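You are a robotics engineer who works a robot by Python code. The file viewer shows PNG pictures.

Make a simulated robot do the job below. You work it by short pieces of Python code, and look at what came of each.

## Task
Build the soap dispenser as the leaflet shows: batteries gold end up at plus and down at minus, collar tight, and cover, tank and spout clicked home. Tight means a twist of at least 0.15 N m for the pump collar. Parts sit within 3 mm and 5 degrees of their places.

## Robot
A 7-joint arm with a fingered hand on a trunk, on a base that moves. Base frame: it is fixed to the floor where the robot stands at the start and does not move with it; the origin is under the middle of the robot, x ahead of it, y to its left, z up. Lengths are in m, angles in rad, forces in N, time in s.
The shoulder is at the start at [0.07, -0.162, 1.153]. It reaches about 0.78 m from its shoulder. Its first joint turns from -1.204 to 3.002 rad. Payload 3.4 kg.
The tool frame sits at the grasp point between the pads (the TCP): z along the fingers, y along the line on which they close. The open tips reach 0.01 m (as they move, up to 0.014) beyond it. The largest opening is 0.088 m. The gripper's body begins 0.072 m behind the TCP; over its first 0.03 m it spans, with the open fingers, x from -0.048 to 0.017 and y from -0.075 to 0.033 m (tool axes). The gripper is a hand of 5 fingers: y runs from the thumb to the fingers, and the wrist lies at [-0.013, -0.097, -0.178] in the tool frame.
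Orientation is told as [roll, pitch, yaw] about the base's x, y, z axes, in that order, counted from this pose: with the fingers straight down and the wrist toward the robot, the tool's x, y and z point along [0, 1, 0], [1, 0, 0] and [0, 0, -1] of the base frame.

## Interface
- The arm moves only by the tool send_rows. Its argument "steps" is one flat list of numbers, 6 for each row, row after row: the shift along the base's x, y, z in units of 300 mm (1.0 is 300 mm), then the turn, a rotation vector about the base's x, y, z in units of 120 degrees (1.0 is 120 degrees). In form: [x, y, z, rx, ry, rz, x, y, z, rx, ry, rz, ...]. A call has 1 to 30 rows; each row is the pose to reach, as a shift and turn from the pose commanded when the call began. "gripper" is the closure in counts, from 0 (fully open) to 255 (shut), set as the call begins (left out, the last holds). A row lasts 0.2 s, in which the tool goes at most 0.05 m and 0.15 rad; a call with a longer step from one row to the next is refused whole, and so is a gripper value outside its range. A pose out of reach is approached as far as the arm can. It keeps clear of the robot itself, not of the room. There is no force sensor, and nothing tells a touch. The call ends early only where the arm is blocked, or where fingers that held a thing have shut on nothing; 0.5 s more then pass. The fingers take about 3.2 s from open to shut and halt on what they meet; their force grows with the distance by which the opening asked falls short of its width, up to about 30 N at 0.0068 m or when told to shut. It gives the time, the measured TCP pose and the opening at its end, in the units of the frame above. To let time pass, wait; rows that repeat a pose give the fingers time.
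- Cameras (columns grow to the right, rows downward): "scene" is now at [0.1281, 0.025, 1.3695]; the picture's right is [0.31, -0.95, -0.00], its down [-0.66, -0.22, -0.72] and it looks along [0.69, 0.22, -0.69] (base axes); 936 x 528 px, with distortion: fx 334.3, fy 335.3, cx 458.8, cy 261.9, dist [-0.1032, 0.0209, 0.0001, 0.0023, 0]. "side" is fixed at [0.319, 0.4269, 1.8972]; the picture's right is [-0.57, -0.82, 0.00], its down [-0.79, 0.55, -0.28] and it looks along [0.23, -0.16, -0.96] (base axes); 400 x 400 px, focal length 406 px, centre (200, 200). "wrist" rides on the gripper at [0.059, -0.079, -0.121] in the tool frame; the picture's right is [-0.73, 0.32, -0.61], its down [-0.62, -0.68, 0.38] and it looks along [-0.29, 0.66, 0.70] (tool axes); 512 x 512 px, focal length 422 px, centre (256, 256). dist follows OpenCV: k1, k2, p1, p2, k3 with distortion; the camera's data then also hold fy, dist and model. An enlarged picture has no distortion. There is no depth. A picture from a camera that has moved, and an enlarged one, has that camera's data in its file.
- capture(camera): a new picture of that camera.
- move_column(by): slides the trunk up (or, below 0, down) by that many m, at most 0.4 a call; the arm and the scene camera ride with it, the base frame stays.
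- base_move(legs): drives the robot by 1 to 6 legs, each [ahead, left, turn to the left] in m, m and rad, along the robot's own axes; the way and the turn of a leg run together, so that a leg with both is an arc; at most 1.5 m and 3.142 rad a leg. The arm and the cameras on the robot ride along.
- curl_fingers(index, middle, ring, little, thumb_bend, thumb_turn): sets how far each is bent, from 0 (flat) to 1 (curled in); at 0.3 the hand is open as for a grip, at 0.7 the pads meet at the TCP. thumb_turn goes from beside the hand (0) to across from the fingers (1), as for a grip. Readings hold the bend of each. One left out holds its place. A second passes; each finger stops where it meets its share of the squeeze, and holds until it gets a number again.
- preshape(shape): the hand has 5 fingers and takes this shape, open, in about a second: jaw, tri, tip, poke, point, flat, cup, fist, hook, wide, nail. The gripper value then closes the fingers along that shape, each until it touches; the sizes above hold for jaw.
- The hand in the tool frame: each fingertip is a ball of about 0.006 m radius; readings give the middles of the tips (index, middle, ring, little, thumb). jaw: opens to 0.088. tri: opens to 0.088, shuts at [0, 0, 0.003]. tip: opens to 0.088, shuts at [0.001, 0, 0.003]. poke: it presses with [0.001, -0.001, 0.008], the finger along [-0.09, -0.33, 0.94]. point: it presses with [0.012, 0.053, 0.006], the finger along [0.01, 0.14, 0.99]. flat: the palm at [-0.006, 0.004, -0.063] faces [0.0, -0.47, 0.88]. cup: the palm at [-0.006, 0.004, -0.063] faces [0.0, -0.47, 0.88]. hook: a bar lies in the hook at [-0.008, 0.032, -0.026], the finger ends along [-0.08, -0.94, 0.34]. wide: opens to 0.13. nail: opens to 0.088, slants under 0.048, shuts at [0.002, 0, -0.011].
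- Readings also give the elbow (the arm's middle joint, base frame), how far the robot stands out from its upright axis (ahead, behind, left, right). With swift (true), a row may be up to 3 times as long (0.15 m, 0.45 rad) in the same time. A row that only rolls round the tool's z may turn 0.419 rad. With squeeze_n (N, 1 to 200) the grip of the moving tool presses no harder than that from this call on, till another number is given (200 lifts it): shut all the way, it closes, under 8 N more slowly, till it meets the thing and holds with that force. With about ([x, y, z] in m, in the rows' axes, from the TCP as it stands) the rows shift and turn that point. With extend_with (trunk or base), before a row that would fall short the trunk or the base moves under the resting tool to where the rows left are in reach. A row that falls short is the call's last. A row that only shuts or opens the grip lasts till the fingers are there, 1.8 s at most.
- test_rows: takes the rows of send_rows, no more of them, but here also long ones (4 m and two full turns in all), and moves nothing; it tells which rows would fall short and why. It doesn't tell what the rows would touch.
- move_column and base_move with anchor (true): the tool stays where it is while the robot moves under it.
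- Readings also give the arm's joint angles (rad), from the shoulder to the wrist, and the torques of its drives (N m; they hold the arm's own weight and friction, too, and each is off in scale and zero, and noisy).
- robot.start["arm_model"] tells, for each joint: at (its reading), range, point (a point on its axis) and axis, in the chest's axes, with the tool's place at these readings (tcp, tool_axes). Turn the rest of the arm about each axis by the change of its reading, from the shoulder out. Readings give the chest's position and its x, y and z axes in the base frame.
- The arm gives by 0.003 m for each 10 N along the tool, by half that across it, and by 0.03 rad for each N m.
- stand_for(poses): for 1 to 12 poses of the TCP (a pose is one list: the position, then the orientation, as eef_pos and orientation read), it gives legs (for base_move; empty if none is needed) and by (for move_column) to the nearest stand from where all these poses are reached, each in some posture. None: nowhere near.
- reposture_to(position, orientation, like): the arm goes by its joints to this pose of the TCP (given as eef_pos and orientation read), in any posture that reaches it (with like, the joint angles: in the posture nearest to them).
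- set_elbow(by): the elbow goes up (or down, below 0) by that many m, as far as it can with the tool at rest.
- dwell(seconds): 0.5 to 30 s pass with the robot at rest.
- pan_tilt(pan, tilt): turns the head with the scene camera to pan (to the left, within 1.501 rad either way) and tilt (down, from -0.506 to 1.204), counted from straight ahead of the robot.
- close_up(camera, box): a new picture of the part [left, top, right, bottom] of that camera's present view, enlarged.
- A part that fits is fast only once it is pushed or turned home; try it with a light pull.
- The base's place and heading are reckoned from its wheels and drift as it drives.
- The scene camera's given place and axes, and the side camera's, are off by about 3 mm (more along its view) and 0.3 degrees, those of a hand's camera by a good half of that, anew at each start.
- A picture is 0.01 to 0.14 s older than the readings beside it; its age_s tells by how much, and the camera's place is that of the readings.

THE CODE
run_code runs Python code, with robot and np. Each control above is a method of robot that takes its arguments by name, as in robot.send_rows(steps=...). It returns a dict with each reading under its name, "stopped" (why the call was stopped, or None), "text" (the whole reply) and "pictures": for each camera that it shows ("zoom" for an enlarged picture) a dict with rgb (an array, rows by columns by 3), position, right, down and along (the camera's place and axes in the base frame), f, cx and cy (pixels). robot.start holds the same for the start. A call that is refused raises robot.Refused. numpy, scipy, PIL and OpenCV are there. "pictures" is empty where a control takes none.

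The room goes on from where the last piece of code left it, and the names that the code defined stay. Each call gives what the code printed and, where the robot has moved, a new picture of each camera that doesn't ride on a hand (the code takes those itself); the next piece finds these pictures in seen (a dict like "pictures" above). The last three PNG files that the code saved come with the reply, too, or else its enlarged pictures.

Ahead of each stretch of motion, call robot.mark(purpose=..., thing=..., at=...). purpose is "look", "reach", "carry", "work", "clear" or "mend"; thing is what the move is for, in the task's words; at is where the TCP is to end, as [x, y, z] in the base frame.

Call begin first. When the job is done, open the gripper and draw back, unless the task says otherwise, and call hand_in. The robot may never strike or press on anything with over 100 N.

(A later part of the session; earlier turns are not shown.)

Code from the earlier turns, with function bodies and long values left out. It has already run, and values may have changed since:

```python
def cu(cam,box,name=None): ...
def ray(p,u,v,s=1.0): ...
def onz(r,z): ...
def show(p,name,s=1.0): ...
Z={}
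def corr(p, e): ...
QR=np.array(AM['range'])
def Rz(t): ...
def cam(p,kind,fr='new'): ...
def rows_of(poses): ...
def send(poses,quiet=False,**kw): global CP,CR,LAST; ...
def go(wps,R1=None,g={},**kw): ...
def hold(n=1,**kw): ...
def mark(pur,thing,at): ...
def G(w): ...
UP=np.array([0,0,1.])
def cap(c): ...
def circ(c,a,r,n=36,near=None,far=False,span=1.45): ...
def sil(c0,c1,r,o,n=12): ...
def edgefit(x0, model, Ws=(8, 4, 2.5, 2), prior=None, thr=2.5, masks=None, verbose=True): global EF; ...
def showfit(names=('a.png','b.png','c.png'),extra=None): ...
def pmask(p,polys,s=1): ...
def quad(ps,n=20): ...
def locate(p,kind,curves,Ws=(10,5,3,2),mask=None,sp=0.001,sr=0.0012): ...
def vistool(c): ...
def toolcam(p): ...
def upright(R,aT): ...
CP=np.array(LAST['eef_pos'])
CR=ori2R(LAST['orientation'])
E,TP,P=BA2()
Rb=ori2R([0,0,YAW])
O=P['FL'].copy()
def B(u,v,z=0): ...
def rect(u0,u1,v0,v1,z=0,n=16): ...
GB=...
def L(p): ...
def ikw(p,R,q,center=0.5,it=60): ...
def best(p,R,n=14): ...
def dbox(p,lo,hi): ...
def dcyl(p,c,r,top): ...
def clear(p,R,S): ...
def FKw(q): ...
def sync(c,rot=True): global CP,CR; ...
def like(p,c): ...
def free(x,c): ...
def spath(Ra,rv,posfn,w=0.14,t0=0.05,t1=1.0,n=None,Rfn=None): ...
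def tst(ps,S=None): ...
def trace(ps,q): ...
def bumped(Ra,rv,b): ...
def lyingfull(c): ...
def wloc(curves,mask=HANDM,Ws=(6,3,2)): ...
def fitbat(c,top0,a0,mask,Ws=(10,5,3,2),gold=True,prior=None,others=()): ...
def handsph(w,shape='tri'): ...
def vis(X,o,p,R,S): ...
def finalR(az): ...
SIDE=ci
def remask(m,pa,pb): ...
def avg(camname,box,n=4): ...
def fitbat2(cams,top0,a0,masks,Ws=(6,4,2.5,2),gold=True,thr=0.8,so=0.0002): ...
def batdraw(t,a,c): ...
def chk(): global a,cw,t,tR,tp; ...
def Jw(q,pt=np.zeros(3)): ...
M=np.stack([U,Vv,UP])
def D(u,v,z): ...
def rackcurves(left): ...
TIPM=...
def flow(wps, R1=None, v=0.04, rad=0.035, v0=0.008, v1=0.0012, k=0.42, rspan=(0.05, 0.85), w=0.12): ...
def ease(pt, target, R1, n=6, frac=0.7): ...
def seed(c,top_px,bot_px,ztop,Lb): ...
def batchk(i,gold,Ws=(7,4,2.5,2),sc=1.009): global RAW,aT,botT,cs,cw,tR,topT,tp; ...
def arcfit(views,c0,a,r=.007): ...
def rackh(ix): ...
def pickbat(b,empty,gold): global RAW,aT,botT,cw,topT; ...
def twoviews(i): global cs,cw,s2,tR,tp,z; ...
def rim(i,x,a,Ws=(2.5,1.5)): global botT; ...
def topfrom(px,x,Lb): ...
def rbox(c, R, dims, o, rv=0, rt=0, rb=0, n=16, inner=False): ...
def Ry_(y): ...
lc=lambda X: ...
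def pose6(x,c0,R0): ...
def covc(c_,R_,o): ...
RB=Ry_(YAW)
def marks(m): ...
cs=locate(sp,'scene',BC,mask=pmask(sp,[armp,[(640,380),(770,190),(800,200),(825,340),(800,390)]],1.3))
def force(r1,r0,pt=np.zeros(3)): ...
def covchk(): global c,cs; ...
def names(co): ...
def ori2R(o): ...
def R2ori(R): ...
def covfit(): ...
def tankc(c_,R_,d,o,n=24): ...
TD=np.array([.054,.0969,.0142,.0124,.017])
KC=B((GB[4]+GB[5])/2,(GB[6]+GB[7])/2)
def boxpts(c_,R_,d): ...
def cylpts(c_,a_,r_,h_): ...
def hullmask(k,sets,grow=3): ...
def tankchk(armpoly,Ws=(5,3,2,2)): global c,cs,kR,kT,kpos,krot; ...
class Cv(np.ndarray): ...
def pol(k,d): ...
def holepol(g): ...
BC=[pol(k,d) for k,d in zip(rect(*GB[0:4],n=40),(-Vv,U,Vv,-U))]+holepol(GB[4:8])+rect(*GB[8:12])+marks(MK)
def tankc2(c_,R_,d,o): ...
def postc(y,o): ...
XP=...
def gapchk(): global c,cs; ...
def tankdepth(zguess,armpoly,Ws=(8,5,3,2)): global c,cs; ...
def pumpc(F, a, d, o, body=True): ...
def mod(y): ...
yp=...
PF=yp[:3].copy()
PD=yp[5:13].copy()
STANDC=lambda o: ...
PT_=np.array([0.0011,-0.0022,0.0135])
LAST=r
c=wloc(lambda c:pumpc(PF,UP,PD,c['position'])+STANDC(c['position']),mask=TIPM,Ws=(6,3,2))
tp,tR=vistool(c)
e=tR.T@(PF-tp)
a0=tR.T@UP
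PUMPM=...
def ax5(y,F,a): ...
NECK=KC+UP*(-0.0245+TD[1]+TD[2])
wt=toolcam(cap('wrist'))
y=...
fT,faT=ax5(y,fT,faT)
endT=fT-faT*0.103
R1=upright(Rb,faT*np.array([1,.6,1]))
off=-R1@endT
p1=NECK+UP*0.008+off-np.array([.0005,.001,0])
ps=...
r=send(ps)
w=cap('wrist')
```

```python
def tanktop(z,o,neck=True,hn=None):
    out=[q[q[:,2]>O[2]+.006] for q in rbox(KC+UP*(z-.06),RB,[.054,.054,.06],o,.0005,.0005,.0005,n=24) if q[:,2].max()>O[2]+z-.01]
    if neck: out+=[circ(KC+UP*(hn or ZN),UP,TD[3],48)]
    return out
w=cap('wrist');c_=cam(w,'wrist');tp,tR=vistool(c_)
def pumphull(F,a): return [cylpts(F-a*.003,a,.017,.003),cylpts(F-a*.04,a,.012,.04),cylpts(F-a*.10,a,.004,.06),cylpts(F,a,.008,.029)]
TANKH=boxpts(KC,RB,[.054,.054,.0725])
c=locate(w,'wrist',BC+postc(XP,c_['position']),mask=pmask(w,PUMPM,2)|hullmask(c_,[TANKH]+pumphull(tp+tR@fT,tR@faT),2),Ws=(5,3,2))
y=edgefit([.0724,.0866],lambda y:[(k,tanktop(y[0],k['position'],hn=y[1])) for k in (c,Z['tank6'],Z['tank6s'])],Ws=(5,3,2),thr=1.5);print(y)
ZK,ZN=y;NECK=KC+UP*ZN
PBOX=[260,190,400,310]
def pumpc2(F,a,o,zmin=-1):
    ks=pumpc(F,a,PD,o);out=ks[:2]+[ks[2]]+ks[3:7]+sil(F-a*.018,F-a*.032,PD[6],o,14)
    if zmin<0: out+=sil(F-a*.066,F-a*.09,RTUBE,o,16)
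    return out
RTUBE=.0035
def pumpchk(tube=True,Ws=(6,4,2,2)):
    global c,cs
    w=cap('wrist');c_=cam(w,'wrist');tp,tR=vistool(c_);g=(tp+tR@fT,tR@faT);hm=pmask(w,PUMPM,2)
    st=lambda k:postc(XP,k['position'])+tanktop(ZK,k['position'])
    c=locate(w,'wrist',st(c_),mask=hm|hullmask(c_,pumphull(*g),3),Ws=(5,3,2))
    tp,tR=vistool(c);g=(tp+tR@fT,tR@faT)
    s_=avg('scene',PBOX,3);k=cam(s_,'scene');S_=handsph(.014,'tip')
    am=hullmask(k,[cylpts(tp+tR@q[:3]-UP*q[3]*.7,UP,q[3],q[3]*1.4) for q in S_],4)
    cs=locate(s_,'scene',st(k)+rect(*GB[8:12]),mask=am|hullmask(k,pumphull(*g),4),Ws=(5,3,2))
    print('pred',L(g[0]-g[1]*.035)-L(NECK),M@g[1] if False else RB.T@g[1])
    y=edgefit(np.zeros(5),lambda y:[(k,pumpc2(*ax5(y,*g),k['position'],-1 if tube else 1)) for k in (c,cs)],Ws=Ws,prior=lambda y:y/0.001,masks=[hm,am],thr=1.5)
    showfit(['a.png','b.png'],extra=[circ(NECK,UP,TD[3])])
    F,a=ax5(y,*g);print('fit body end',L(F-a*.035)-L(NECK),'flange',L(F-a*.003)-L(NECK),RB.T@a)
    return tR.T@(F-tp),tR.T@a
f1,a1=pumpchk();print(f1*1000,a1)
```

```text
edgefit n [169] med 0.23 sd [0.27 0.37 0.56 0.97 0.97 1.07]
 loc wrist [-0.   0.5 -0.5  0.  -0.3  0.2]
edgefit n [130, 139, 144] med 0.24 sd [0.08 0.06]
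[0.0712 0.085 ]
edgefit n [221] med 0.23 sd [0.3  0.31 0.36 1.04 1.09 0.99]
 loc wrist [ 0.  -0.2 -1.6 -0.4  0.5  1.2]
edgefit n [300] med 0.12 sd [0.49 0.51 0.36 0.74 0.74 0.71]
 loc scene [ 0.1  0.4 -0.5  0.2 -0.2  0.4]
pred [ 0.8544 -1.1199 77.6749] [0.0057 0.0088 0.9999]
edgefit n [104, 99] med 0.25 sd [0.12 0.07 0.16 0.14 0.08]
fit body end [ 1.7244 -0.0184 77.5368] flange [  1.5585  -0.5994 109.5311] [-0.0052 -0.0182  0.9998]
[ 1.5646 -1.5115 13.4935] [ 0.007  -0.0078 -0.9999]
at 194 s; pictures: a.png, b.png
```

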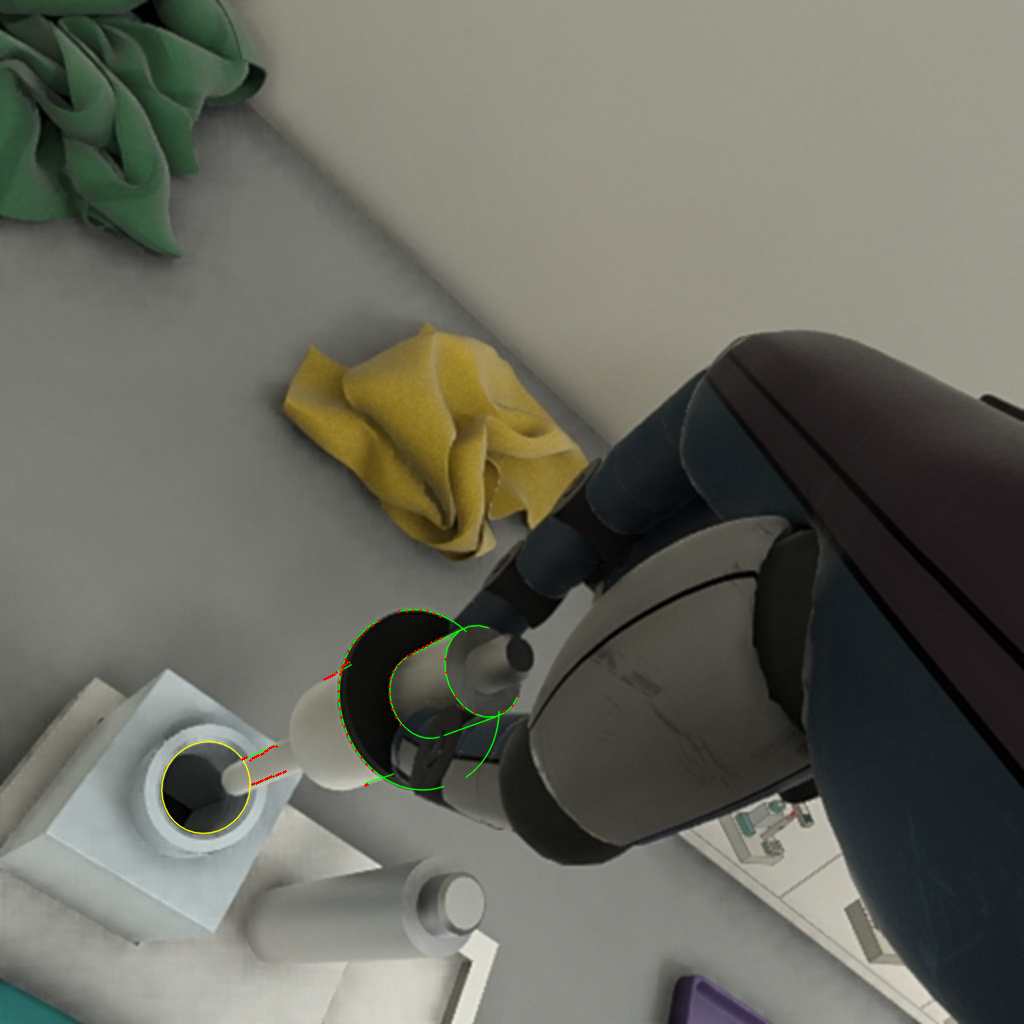

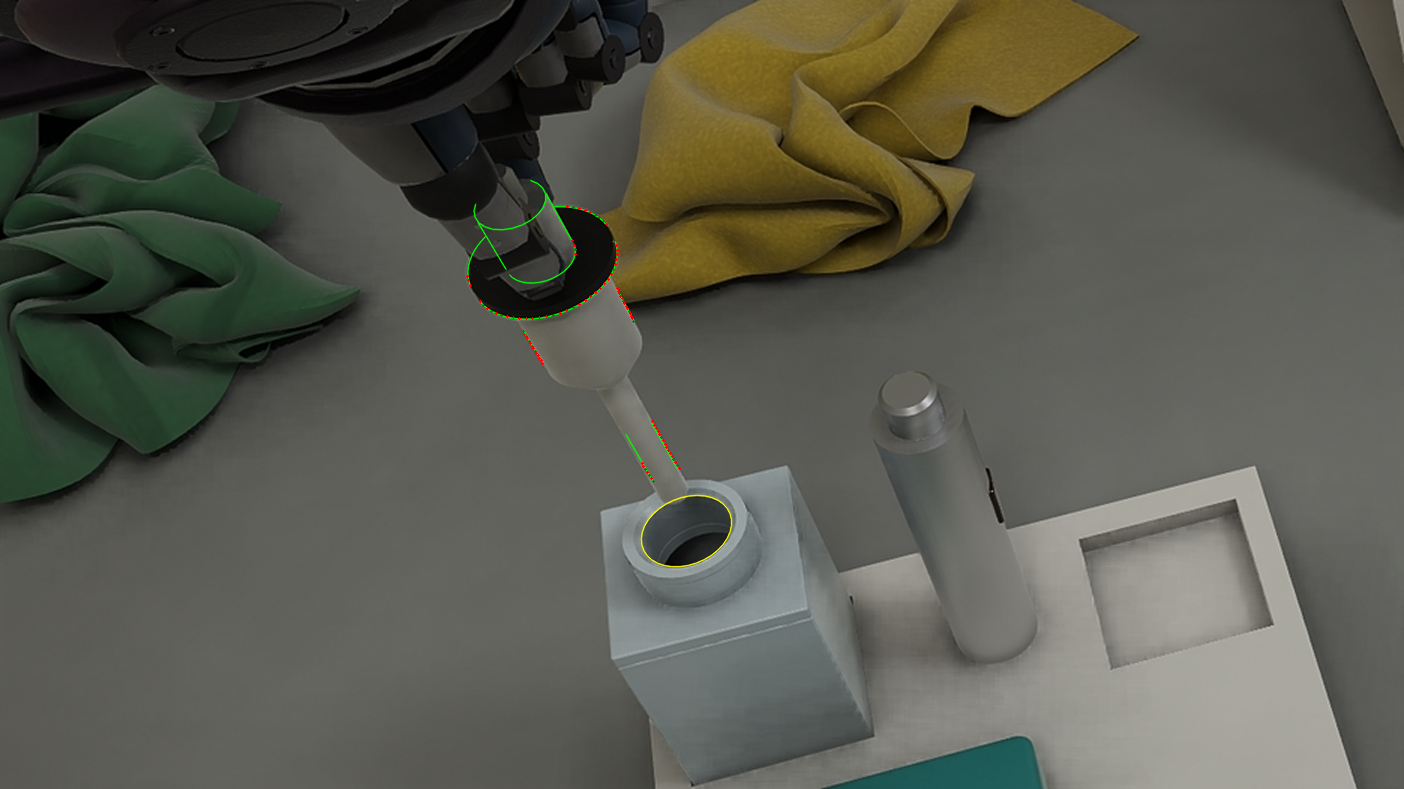

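```python
fT,faT=f1,a1;sync(c);bT=fT-faT*.035
r=send(ease(bT,NECK+UP*.004,upright(CR,faT),n=8,frac=0.5));print(r['fingertips'])
f1,a1=pumpchk(False);print(f1*1000,a1)
```

```text
sync mm [-0.5 -0.6  0.1] [0.0048 0.0033 0.0076]
t 196.0 cmd [0.5193 0.6819 1.0282] err mm [-1.   1.4 -0.3] rot [ 0.001  0.005 -0.002] w 0.0123 tq [13.25, 0.19, 3.97, -0.76, -0.55, -0.09, 0.05]
[[0.0, 0.0109, 0.0027], [-0.0065, -0.0017, -0.0491], [-0.0204, -0.0036, -0.055], [-0.0312, -0.004, -0.0587], [0.0003, -0.0129, 0.0022]]
edgefit n [116] med 0.23 sd [0.26 0.26 0.27 1.09 1.12 1.  ]
 loc wrist [ 0.4 -1.3 -0.8 -0.1  0.1  0.1]
edgefit n [249] med 0.02 sd [0.49 0.52 0.37 0.75 0.73 0.84]
 loc scene [ 0.1  0.3 -0.4  0.1 -0.3  0.2]
pred [-1.4196 -0.2911  3.5772] [0.0016 0.0022 1.    ]
edgefit n [69, 72] med 0.22 sd [0.13 0.07 0.2  0.29 0.19]
fit body end [-1.6227 -0.7339  3.8708] flange [-1.5397 -0.4378 35.8693] [0.0026 0.0093 1.    ]
[ 1.737  -1.7089 13.2049] [ 0.006  -0.0007 -1.    ]
at 196 s; pictures: scene, side, a.png, b.png
```

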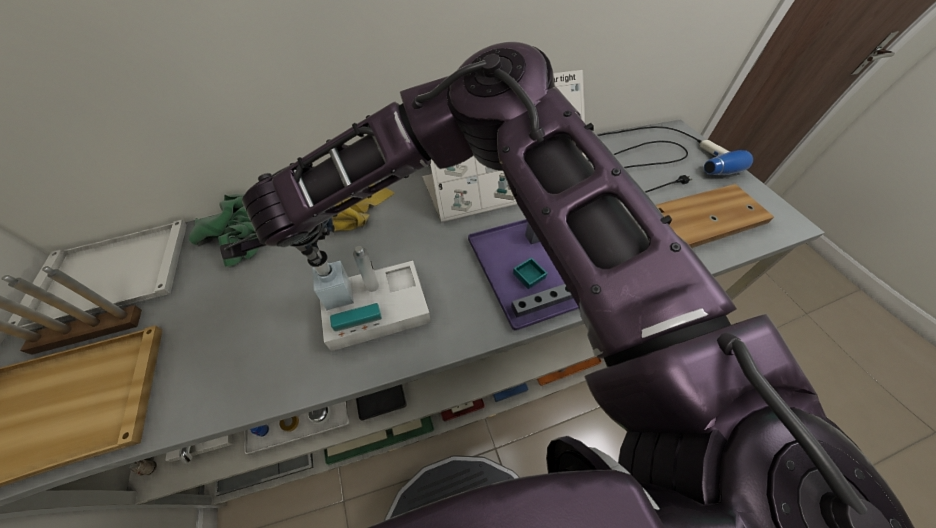

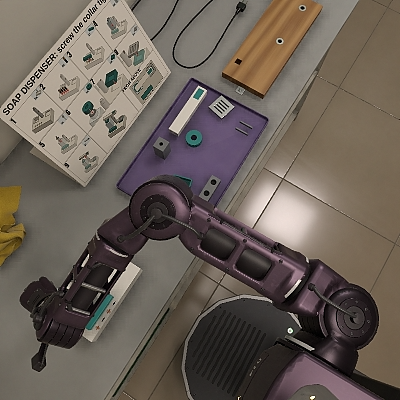

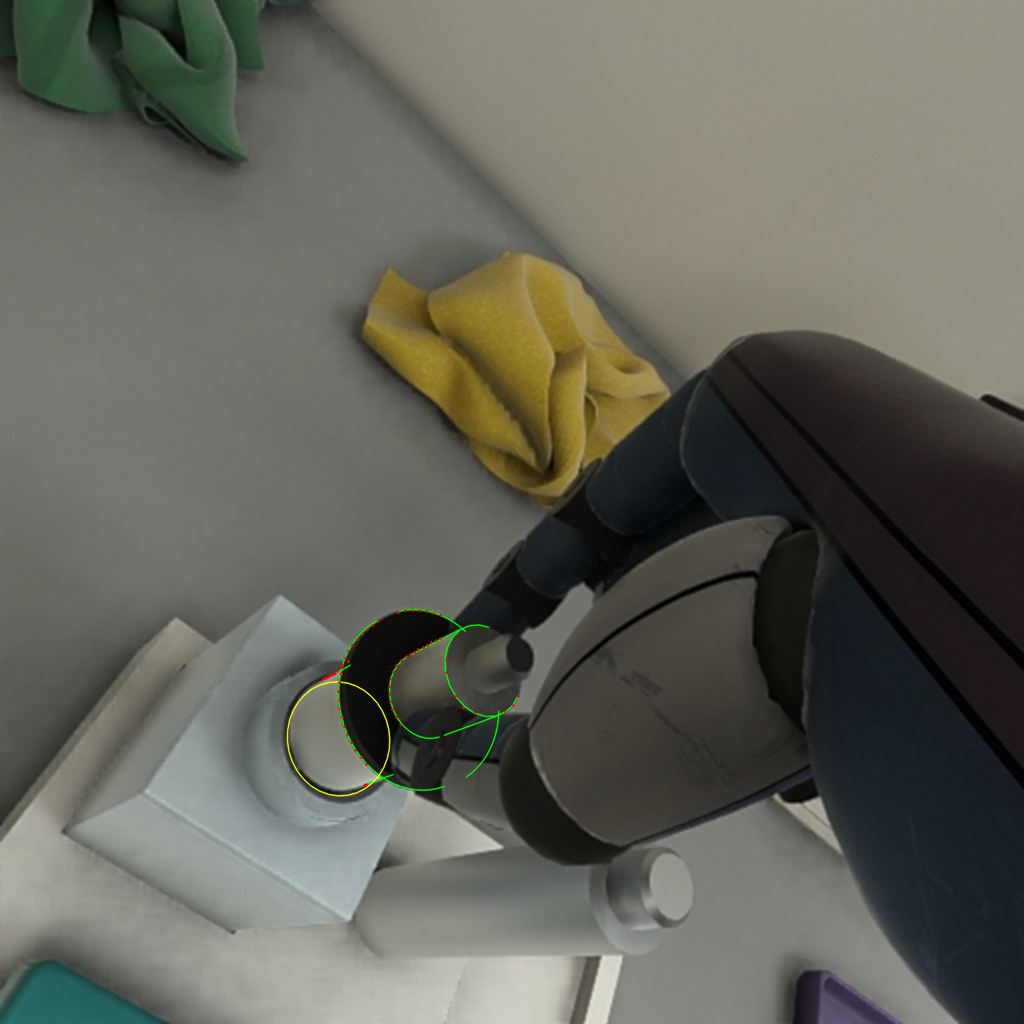

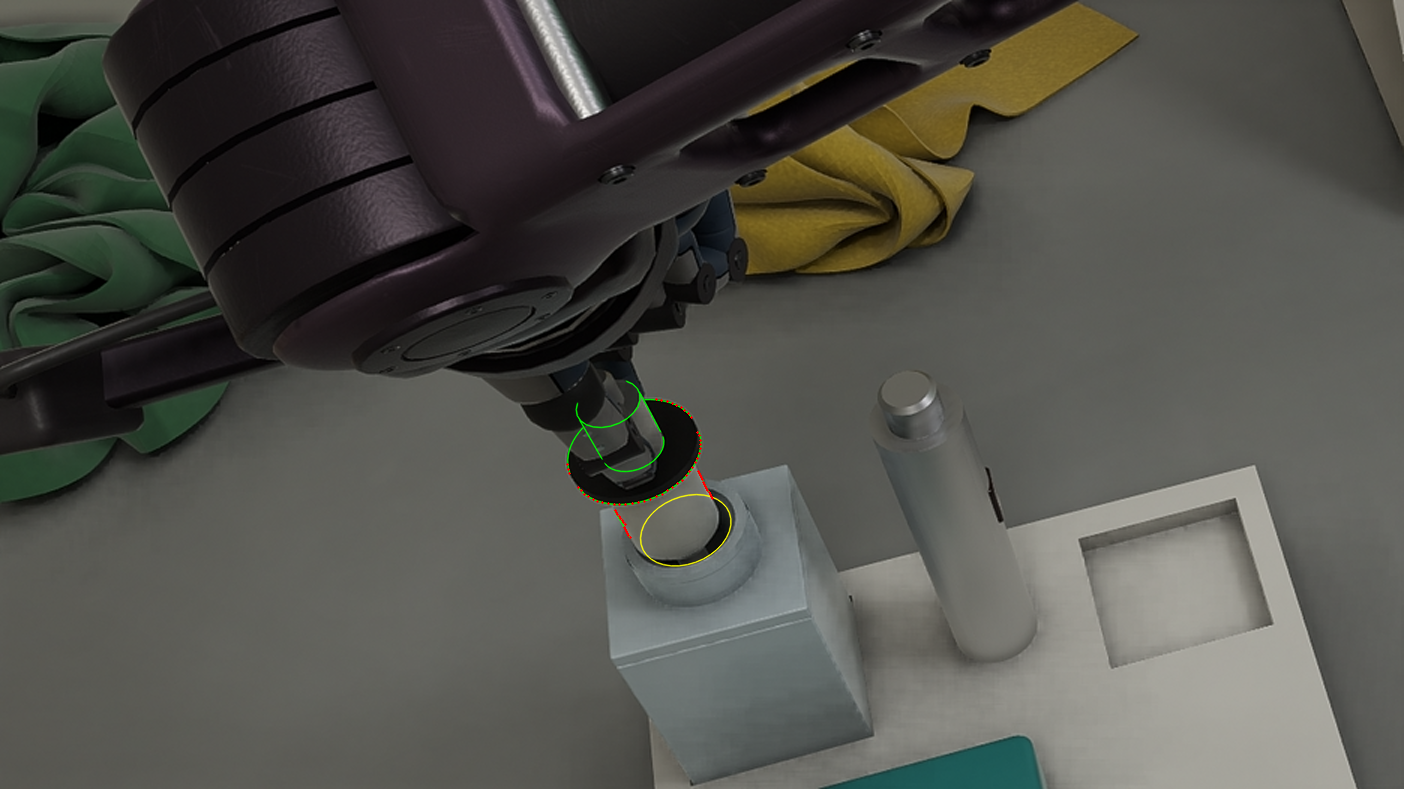

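```python
fT,faT=f1,(a1+faT)/2;sync(c);rfree=LAST
ps=[(CP+D(1.15*s,0.4*s,-d),CR) for s,d in [(.3,.6),(.6,1.5),(.85,2.8),(1,4.8),(1,8),(1,13),(1,19),(1,25),(1,30),(1,33.5),(1,35.3),(1,36.2)]]
print(clear(*ps[-1],handsph(.016,'tip')))
r=send(ps);print(r['fingertips'],force(r,rfree))
def pumpc2(F,a,o,zmin=-1):
    ks=pumpc(F,a,PD,o);return ks[:7]
f1,a1=pumpchk(False);print(f1*1000,a1)
```

```text
sync mm [-0.7  1.2 -0.4] [ 0.0006  0.0026 -0.0027]
{'table': (131.2, 9), 'base': (90.0, 9), 'post': (22.9, 48)}
t 198.9 cmd [0.5194 0.6822 0.9916] err mm [ 0.7 -0.5  2.7] rot [0.001 0.001 0.   ] w 0.0113 tq [13.12, -0.03, 3.73, -0.73, -0.41, -0.04, 0.01]
[[0.0005, 0.0126, 0.004], [-0.0074, -0.0032, -0.0454], [-0.0217, -0.0047, -0.0502], [-0.0297, -0.0063, -0.0558], [0.0003, -0.0129, 0.0022]] [-0.03  0.25  0.71  0.04  0.   -0.03]
edgefit n [141] med 0.22 sd [0.23 0.22 0.19 1.06 1.12 0.92]
 loc wrist [-1.   0.3 -0.1 -0.2  0.   0.8]
edgefit n [233] med 0.02 sd [0.5  0.53 0.4  0.75 0.74 0.87]
 loc scene [ 0.   0.2 -0.4  0.1 -0.2  0. ]
pred [  0.4306  -0.1787 -30.6018] [0.0038 0.0057 1.    ]
edgefit n [58, 36] med 0.22 sd [0.16 0.09 0.23 0.58 0.5 ]
fit body end [  0.4474  -0.1389 -30.6434] flange [0.3762 0.23   1.3544] [-0.0022  0.0115  0.9999]
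[ 1.9303 -1.4631 13.2474] [ 0.0125  0.0016 -0.9999]
at 199 s; pictures: scene, side, a.png, b.png
```

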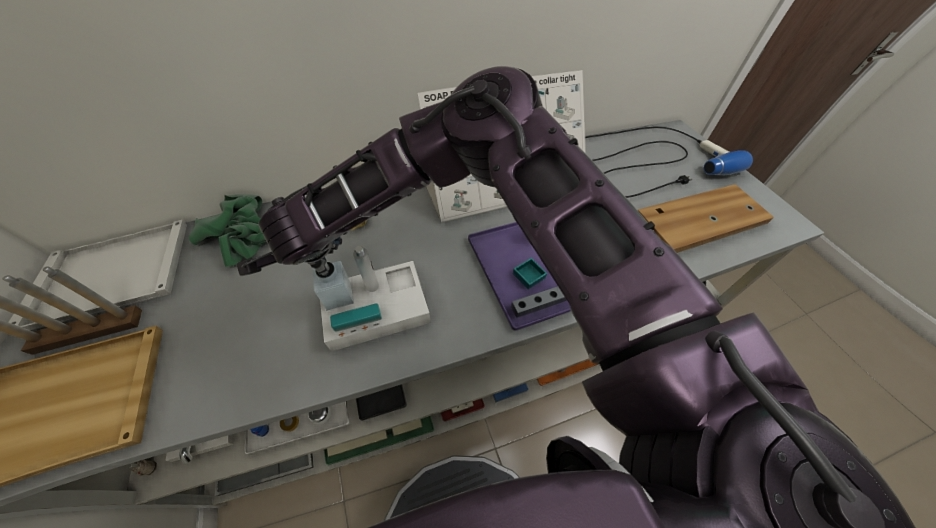

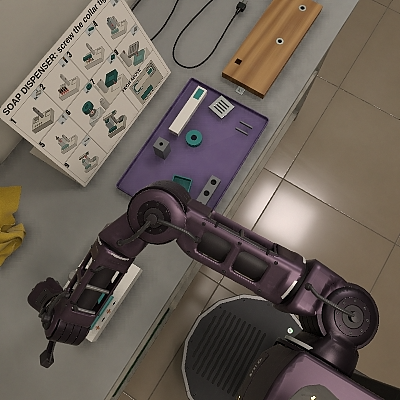

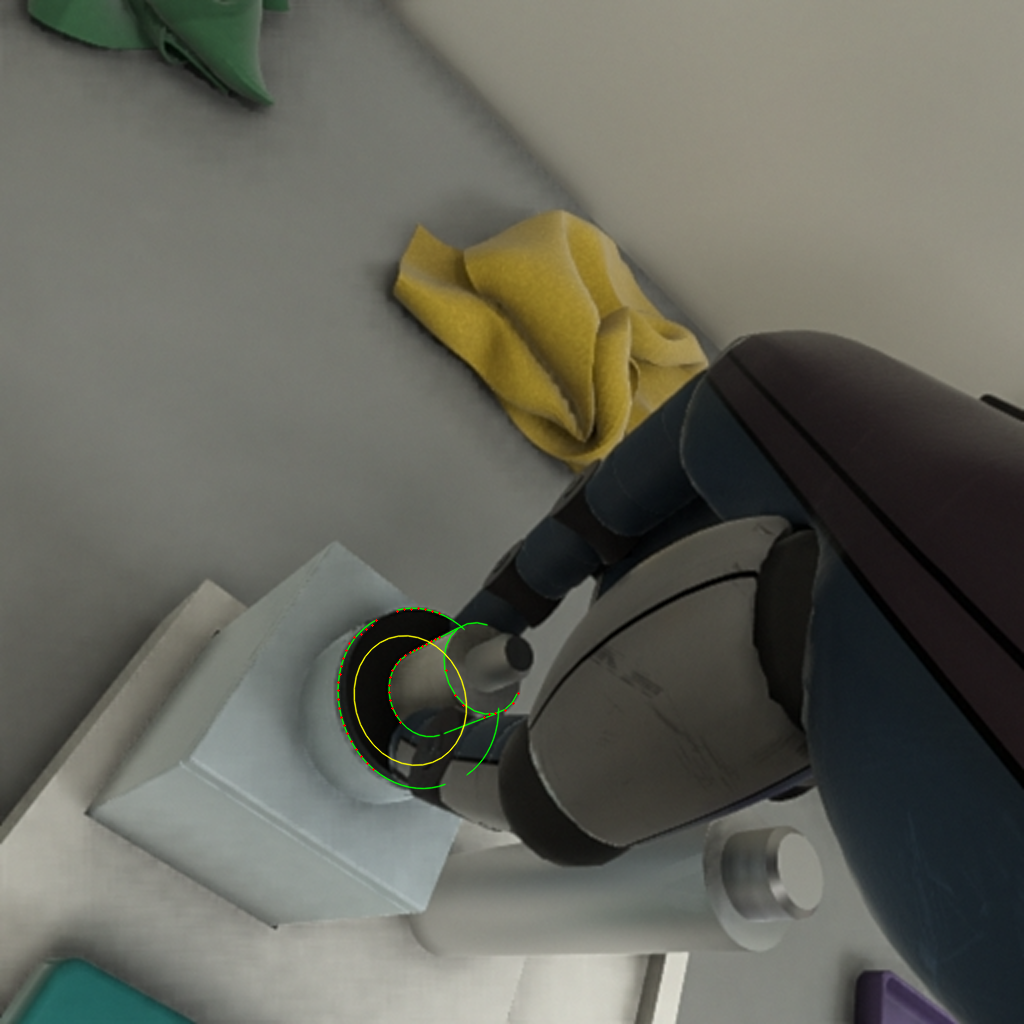

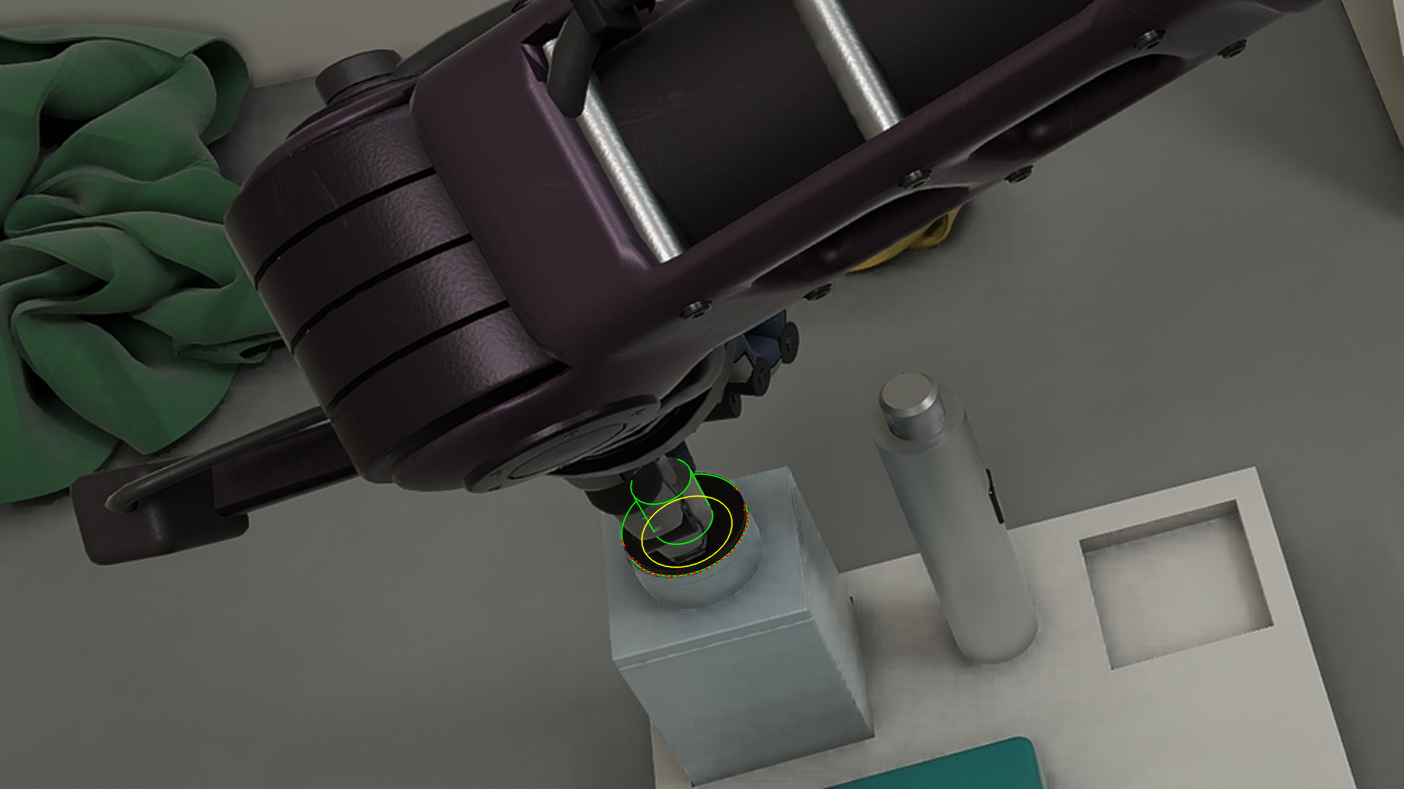

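```python
print(LAST['text'])
def colc(T_,a,d,o):
    # T_: middle of the top face; d: top r, hole r, outer r, height
    return [circ(T_,a,d[0],60),circ(T_,a,d[1],36),circ(T_-a*d[3],a,d[2],60,near=o,span=1.3)]
vs=[Z['pump5'],cam(Z['tank4'],'scene'),Z['pump5s']]
def mod(y):
    out=[]
    for i,k in enumerate(vs):
        k=corr(k,np.r_[y[7+3*i:10+3*i],0,0,0]);out.append((k,colc(y[:3],UP,y[3:7],k['position'])))
    return out
yc=edgefit(np.r_[P['col'],.022,.0087,.022,.018,np.zeros(9)],mod,Ws=(8,5,3,2),prior=lambda y:np.r_[y[7:]/.0005,(y[2]-y[6]-.8527)/.0004],thr=1.2);showfit();print(yc[:3],yc[3:7]*1000,yc[7:]*1000)
COLP=yc[:3].copy();CD=yc[3:7].copy()
q=np.array(LAST['joint angles']);pc=KC+UP*.088
for sgn in (1,-1):
    qq=q.copy()
    for a_ in range(0,200,15):
        R_=Rz(np.radians(sgn*a_))@Rb;qq,e_,m_=ikw(pc,R_,qq,center=0.2)
        print(sgn*a_,qq.round(2),round(e_,3),round(m_,2),clear(pc+R_@np.array([-.001,.002,0]),R_,handsph(.042,'tri'))['post'],clear(pc+R_@np.array([-.001,.002,0]),R_,handsph(.054,'tri'))['post'])
        if e_>.01:break
print(QR.T)
```

```text
time: 198.9
eef_pos: [0.5201, 0.6817, 0.9943]
orientation: [0.01, 0.01, 0.411]
gripper_width: 0.0113
shape: tip
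bend: [0.63, 0.97, 0.99, 1.0, 0.64, 1.0]
fingertips: [[0.0005, 0.0126, 0.004], [-0.0074, -0.0032, -0.0454], [-0.0217, -0.0047, -0.0502], [-0.0297, -0.0063, -0.0558], [0.0003, -0.0129, 0.0022]]
joint angles: [1.719, 0.068, -2.059, 1.59, 1.016, -1.131, 1.801]
joint torques: [13.12, -0.03, 3.73, -0.73, -0.41, -0.04, 0.01]
elbow: [0.484, 0.4014, 1.2895]
joints allow a turn about the tool's z of: [1.047, -0.873]
trunk travel left (down, up): [-0.741, 0.199]
robot x, y, heading: [0.073, 0.3796, 0.443]
stands out: [0.569, 0.261, 0.261, 0.261]
chest position: [0.0746, 0.3807, 1.2559]
chest axes: [[0.9051, 0.4253, -0.0009], [-0.4253, 0.9051, 0.0007], [0.0011, -0.0003, 1.0]]
head pan, tilt: [-0.351, 0.92]
edgefit n [128, 128, 128] med 0.01 sd [0.45 0.33 0.42 0.04 0.04 0.14 0.21 0.32 0.28 0.46 0.32 0.28 0.46 0.3  0.35 0.49]
[0.7207 0.1843 0.8698] [22.5532  8.6514 22.5602 16.9563] [ 0.0095  0.2305 -0.0163  0.005   0.2472  0.01   -0.2539 -0.3099 -0.0323]
0 [ 1.74  0.02 -2.14  1.57  1.03 -1.08  1.87] 0.0 0.34 (17.9, 45) (17.9, 45)
15 [ 1.69  0.13 -2.07  1.62  0.93 -0.97  1.6 ] 0.0 0.44 (21.1, 42) (21.1, 42)
30 [ 1.64  0.21 -2.    1.62  0.94 -0.83  1.28] 0.0 0.56 (26.9, 42) (26.9, 42)
45 [ 1.6   0.26 -1.96  1.57  1.09 -0.69  0.86] 0.0 0.61 (28.9, 11) (27.2, 10)
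60 [ 1.58  0.28 -1.92  1.49  1.41 -0.59  0.31] 0.0 0.64 (21.9, 11) (18.6, 10)
75 [ 1.51  0.28 -1.82  1.37  1.74 -0.67 -0.29] 0.0 0.69 (17.1, 11) (12.3, 10)
90 [ 1.45  0.24 -1.72  1.21  1.97 -0.84 -0.77] 0.0 0.57 (15.6, 11) (10.2, 10)
105 [ 1.46  0.15 -1.74  1.01  2.18 -1.02 -1.17] 0.0 0.39 (18.0, 11) (13.3, 10)
120 [ 1.49  0.02 -1.87  0.74  2.42 -1.23 -1.55] 0.0 0.19 (23.5, 11) (20.3, 10)
135 [ 1.45 -0.23 -2.01  0.24  2.56 -1.41 -1.94] 0.058 0.0 (30.8, 11) (29.2, 10)
0 [ 1.74  0.02 -2.14  1.57  1.03 -1.08  1.87] 0.0 0.34 (17.9, 45) (17.9, 45)
-15 [ 1.79 -0.1  -2.22  1.49  1.19 -1.16  2.07] 0.0 0.26 (13.1, 46) (13.1, 46)
-30 [ 1.8  -0.2  -2.27  1.37  1.38 -1.23  2.2 ] 0.0 0.18 (13.7, 46) (13.7, 46)
-45 [ 1.79 -0.3  -2.32  1.21  1.57 -1.32  2.3 ] 0.0 0.1 (17.2, 34) (17.2, 34)
-60 [ 1.76 -0.38 -2.38  1.    1.77 -1.41  2.36] 0.0 0.0 (16.1, 20) (12.8, 20)
-75 [ 1.7  -0.4  -2.5   0.76  1.99 -1.41  2.41] 0.047 0.0 (12.6, 21) (8.3, 20)
[[-1.1519 -0.4014 -2.5656  0.0349 -2.8623 -1.4137 -3.002 ]
 [ 2.9671  2.5656  2.5656  2.5133  2.8623  1.4137  3.002 ]]
at 199 s; pictures: a.png, b.png, c.png
```

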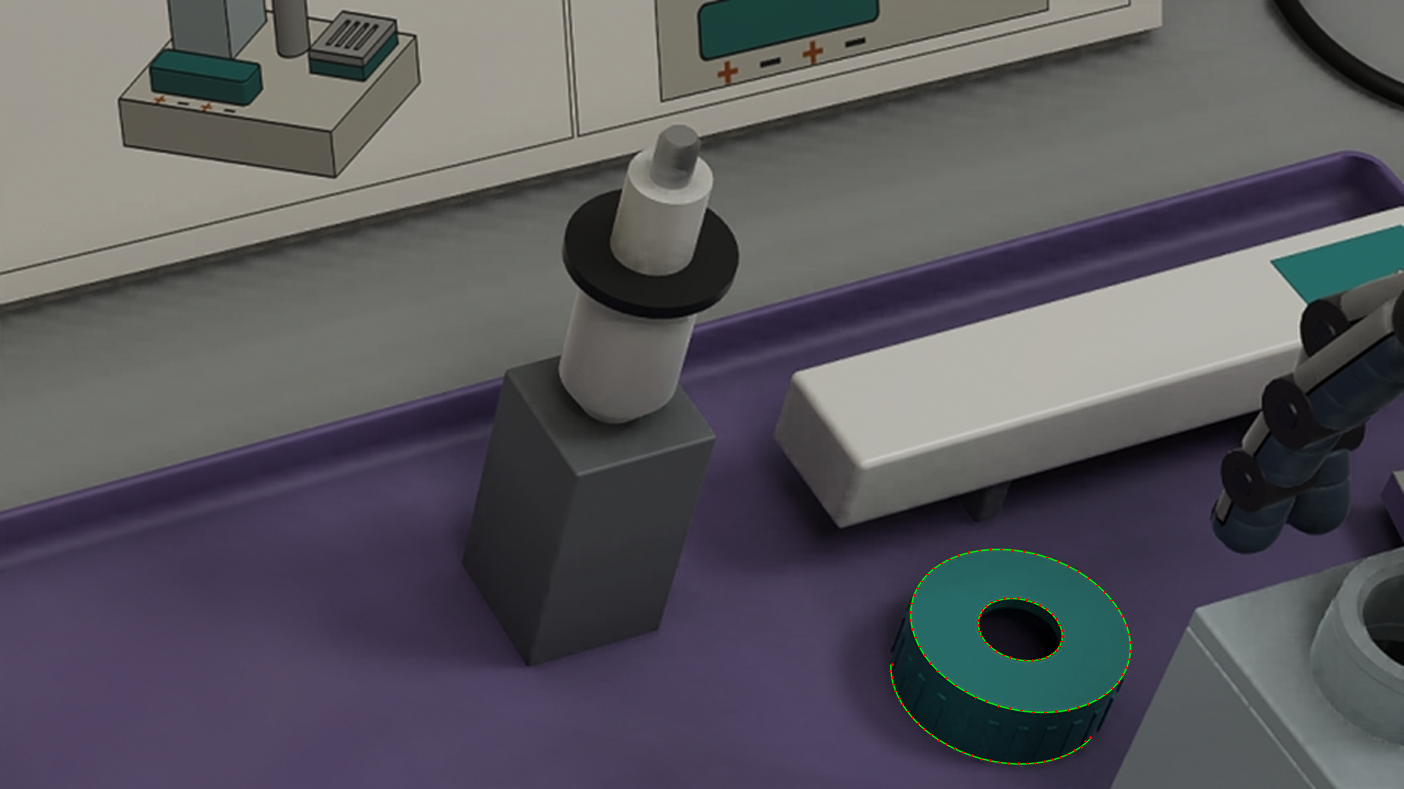

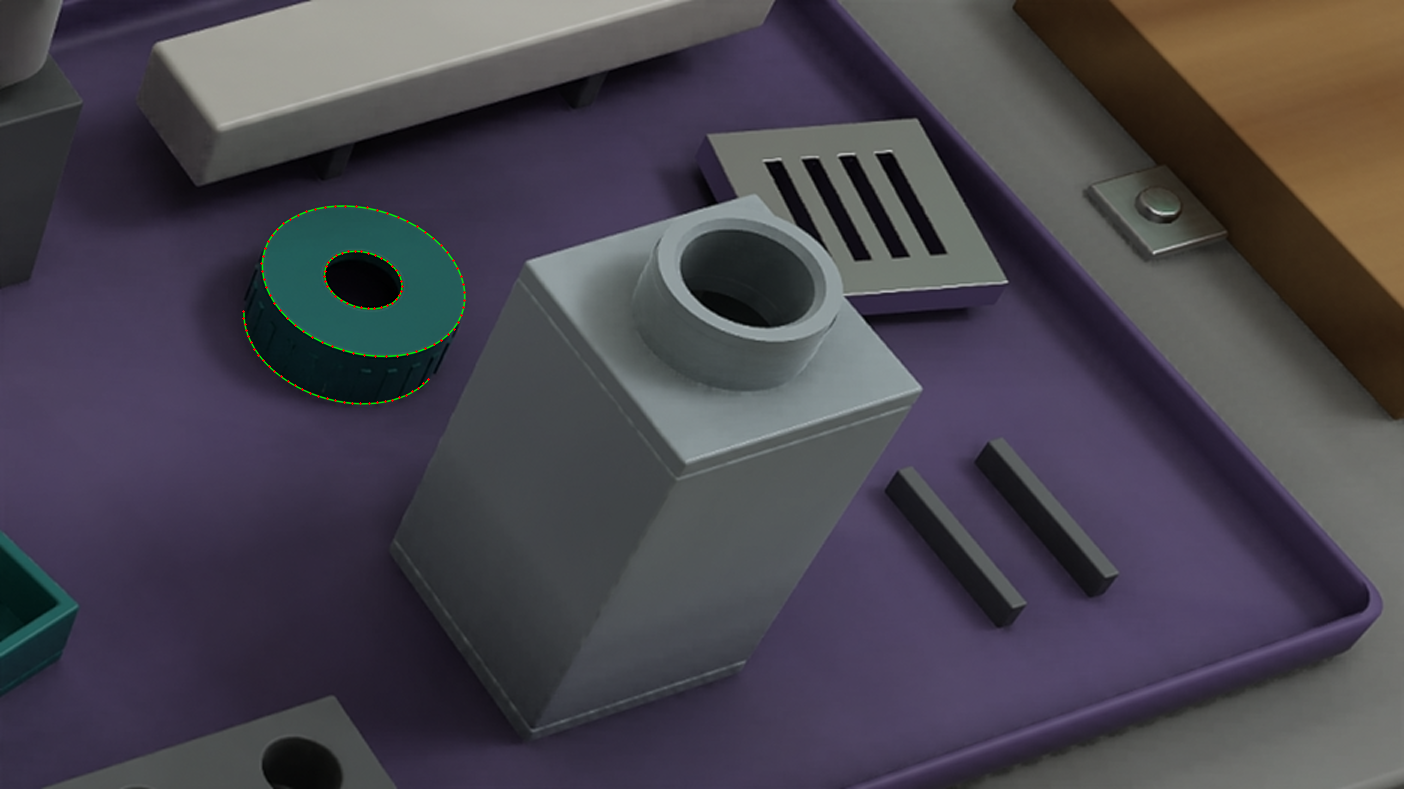

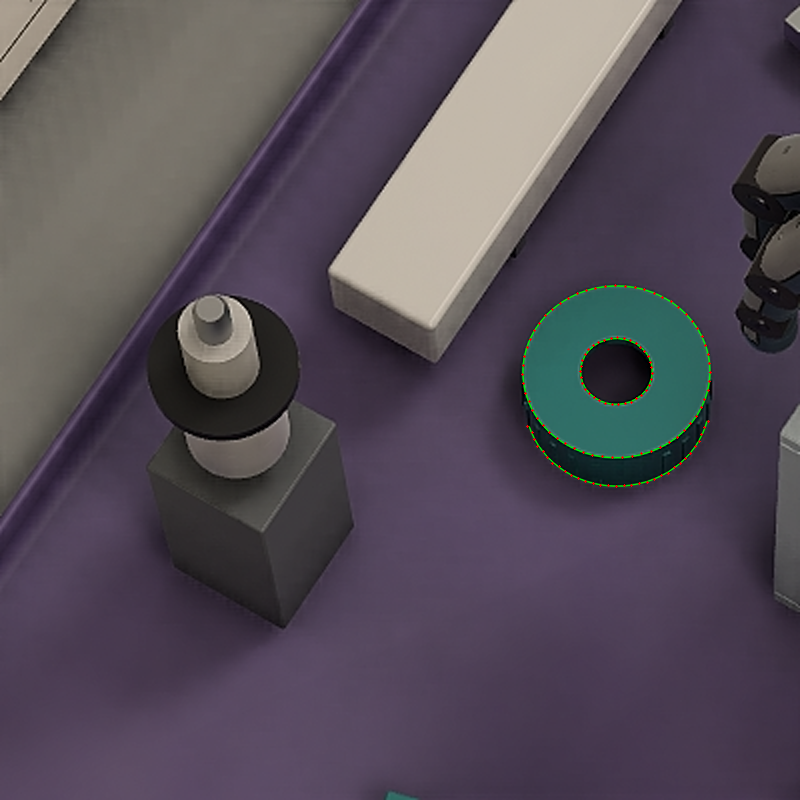

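```python
wc_=np.mean([P[k] for k in('wFL','wFR','wBR','wBL')],0)
vs=[cam(Z['spout4'],'scene'),cam(Z['tank_sc'],'scene','old'),like(avg('side',[155,75,225,145],3),SIDE)]
k=vs[0];cs_=[onz(ray(k,*uv,1.5),.89) for uv in[(150,317),(232,422),(942,220),(857,125)]];print(np.mean(cs_,0),np.linalg.norm(cs_[1]-cs_[2]),np.linalg.norm(cs_[1]-cs_[0]))
def spoutc(c_,R_,d,o,n=30):
    # c_: middle of the bottom face; d: L, W, H, window x0, x1, half width
    wv=[c_+R_@np.array([x_,y_,d[2]+.0003]) for x_,y_ in[(d[3],-d[5]),(d[4],-d[5]),(d[4],d[5]),(d[3],d[5])]]
    return rbox(c_,R_,d[:3],o,.0015,.0015,.0005,n=n)+quad(wv,12)
def mod(y):
    out=[]
    for i,k in enumerate(vs):
        k=corr(k,np.r_[y[10+3*i:13+3*i],0,0,0]);out.append((k,spoutc(y[:3],Ry_(y[3]*20),y[4:10],k['position'])))
    return out
m0=np.mean(cs_,0);wl=[Ry_(.428).T@(P[k]-m0) for k in('wFL','wBR')];print(wl)
ys=edgefit(np.r_[m0[:2],.87,.428/20,np.linalg.norm(cs_[1]-cs_[2]),.03,.02,wl[0][0],wl[1][0],.01,np.zeros(9)],mod,Ws=(10,6,3,2),prior=lambda y:y[10:]/.0005,thr=1.5,masks=[None,pmask(vs[1],[[(345,245),(430,205),(610,225),(660,400),(340,400)]],1.5),None]);showfit();print(ys[:3],ys[3]*20,ys[4:10]*1000,ys[10:]*1000)
SPC=ys[:3].copy();RS=Ry_(ys[3]*20);SD=ys[4:10].copy()
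print('collar in spout axes',RS.T@(COLP-SPC))
def clr_box(p,R,S,c_,R_,d):
    X=(p+S[:,:3]@R.T-c_)@R_;v=dbox(X,[-d[0]/2,-d[1]/2,0],[d[0]/2,d[1]/2,d[2]])-S[:,3];return round(float(v.min()*1000),1),int(v.argmin())
for a_ in (0,20,40,60,80):
    R_=Rz(np.radians(a_))@Rb;p_=COLP-UP*.005-R_@np.array([.001,-.002,0])
    print(a_,clr_box(p_,R_,handsph(.056,'tri'),SPC,RS,SD),clr_box(p_,R_,handsph(.056,'tri'),np.r_[yp[13:15],.8527],Ry_(yp[15]*20),yp[16:19]),best(p_,R_,3))
ps=[(CP,Rz(np.radians(a_))@CR) for a_ in range(8,125,8)]
print(robot.test_rows(steps=rows_of(ps))['text'][:600])
```

```text
[0.7911 0.155  0.89  ] 0.1535761167120623 0.028674066542273818
[array([ 0.039 , -0.0084, -0.0009]), array([ 0.073 ,  0.0096, -0.0009])]
edgefit n [228, 214, 228] med 0.01 sd [0.67 0.32 0.77 0.04 0.18 0.09 0.11 0.09 0.11 0.06 0.34 0.3  0.39 0.37 0.39 0.39 0.35 0.33 0.46]
[0.7923 0.1543 0.8691] 0.42603777473174126 [155.9062  29.8477  19.8763  37.8558  71.9072   9.0473] [ 0.08    0.3313 -0.2464  0.0501 -0.176   0.2357 -0.121  -0.0625 -0.0249]
collar in spout axes [-0.0569 -0.0528  0.0007]
0 (-11.2, 2) (44.0, 6) [(np.float64(0.27), (0.3, 0.6, 0.3, 1.2, -2.4, 1.1, 2.7))]
20 (-11.6, 20) (29.8, 4) [(np.float64(0.58), (1.3, 1.1, -2.0, 1.0, -0.5, 0.4, 2.0)), (np.float64(0.56), (1.3, 1.1, -2.0, 1.0, -0.5, 0.4, 2.0)), (np.float64(0.36), (0.4, 0.8, -0.1, 1.0, 1.2, -1.1, -0.8))]
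40 (-7.3, 20) (20.2, 4) [(np.float64(0.59), (1.2, 1.0, -1.9, 0.7, -0.3, 0.8, 1.6)), (np.float64(0.58), (1.2, 1.0, -2.0, 0.7, -0.3, 0.8, 1.5))]
60 (-2.0, 34) (21.4, 22) []
80 (2.1, 34) (21.9, 22) []
every row is in reach
fingertips at the last pose, as now bent (base frame): [[0.51, 0.689, 0.988], [0.526, 0.686, 1.037], [0.536, 0.696, 1.043], [0.542, 0.703, 1.048], [0.53, 0.674, 0.99]]
at 199 s; pictures: scene, side, a.png, b.png, c.png
```

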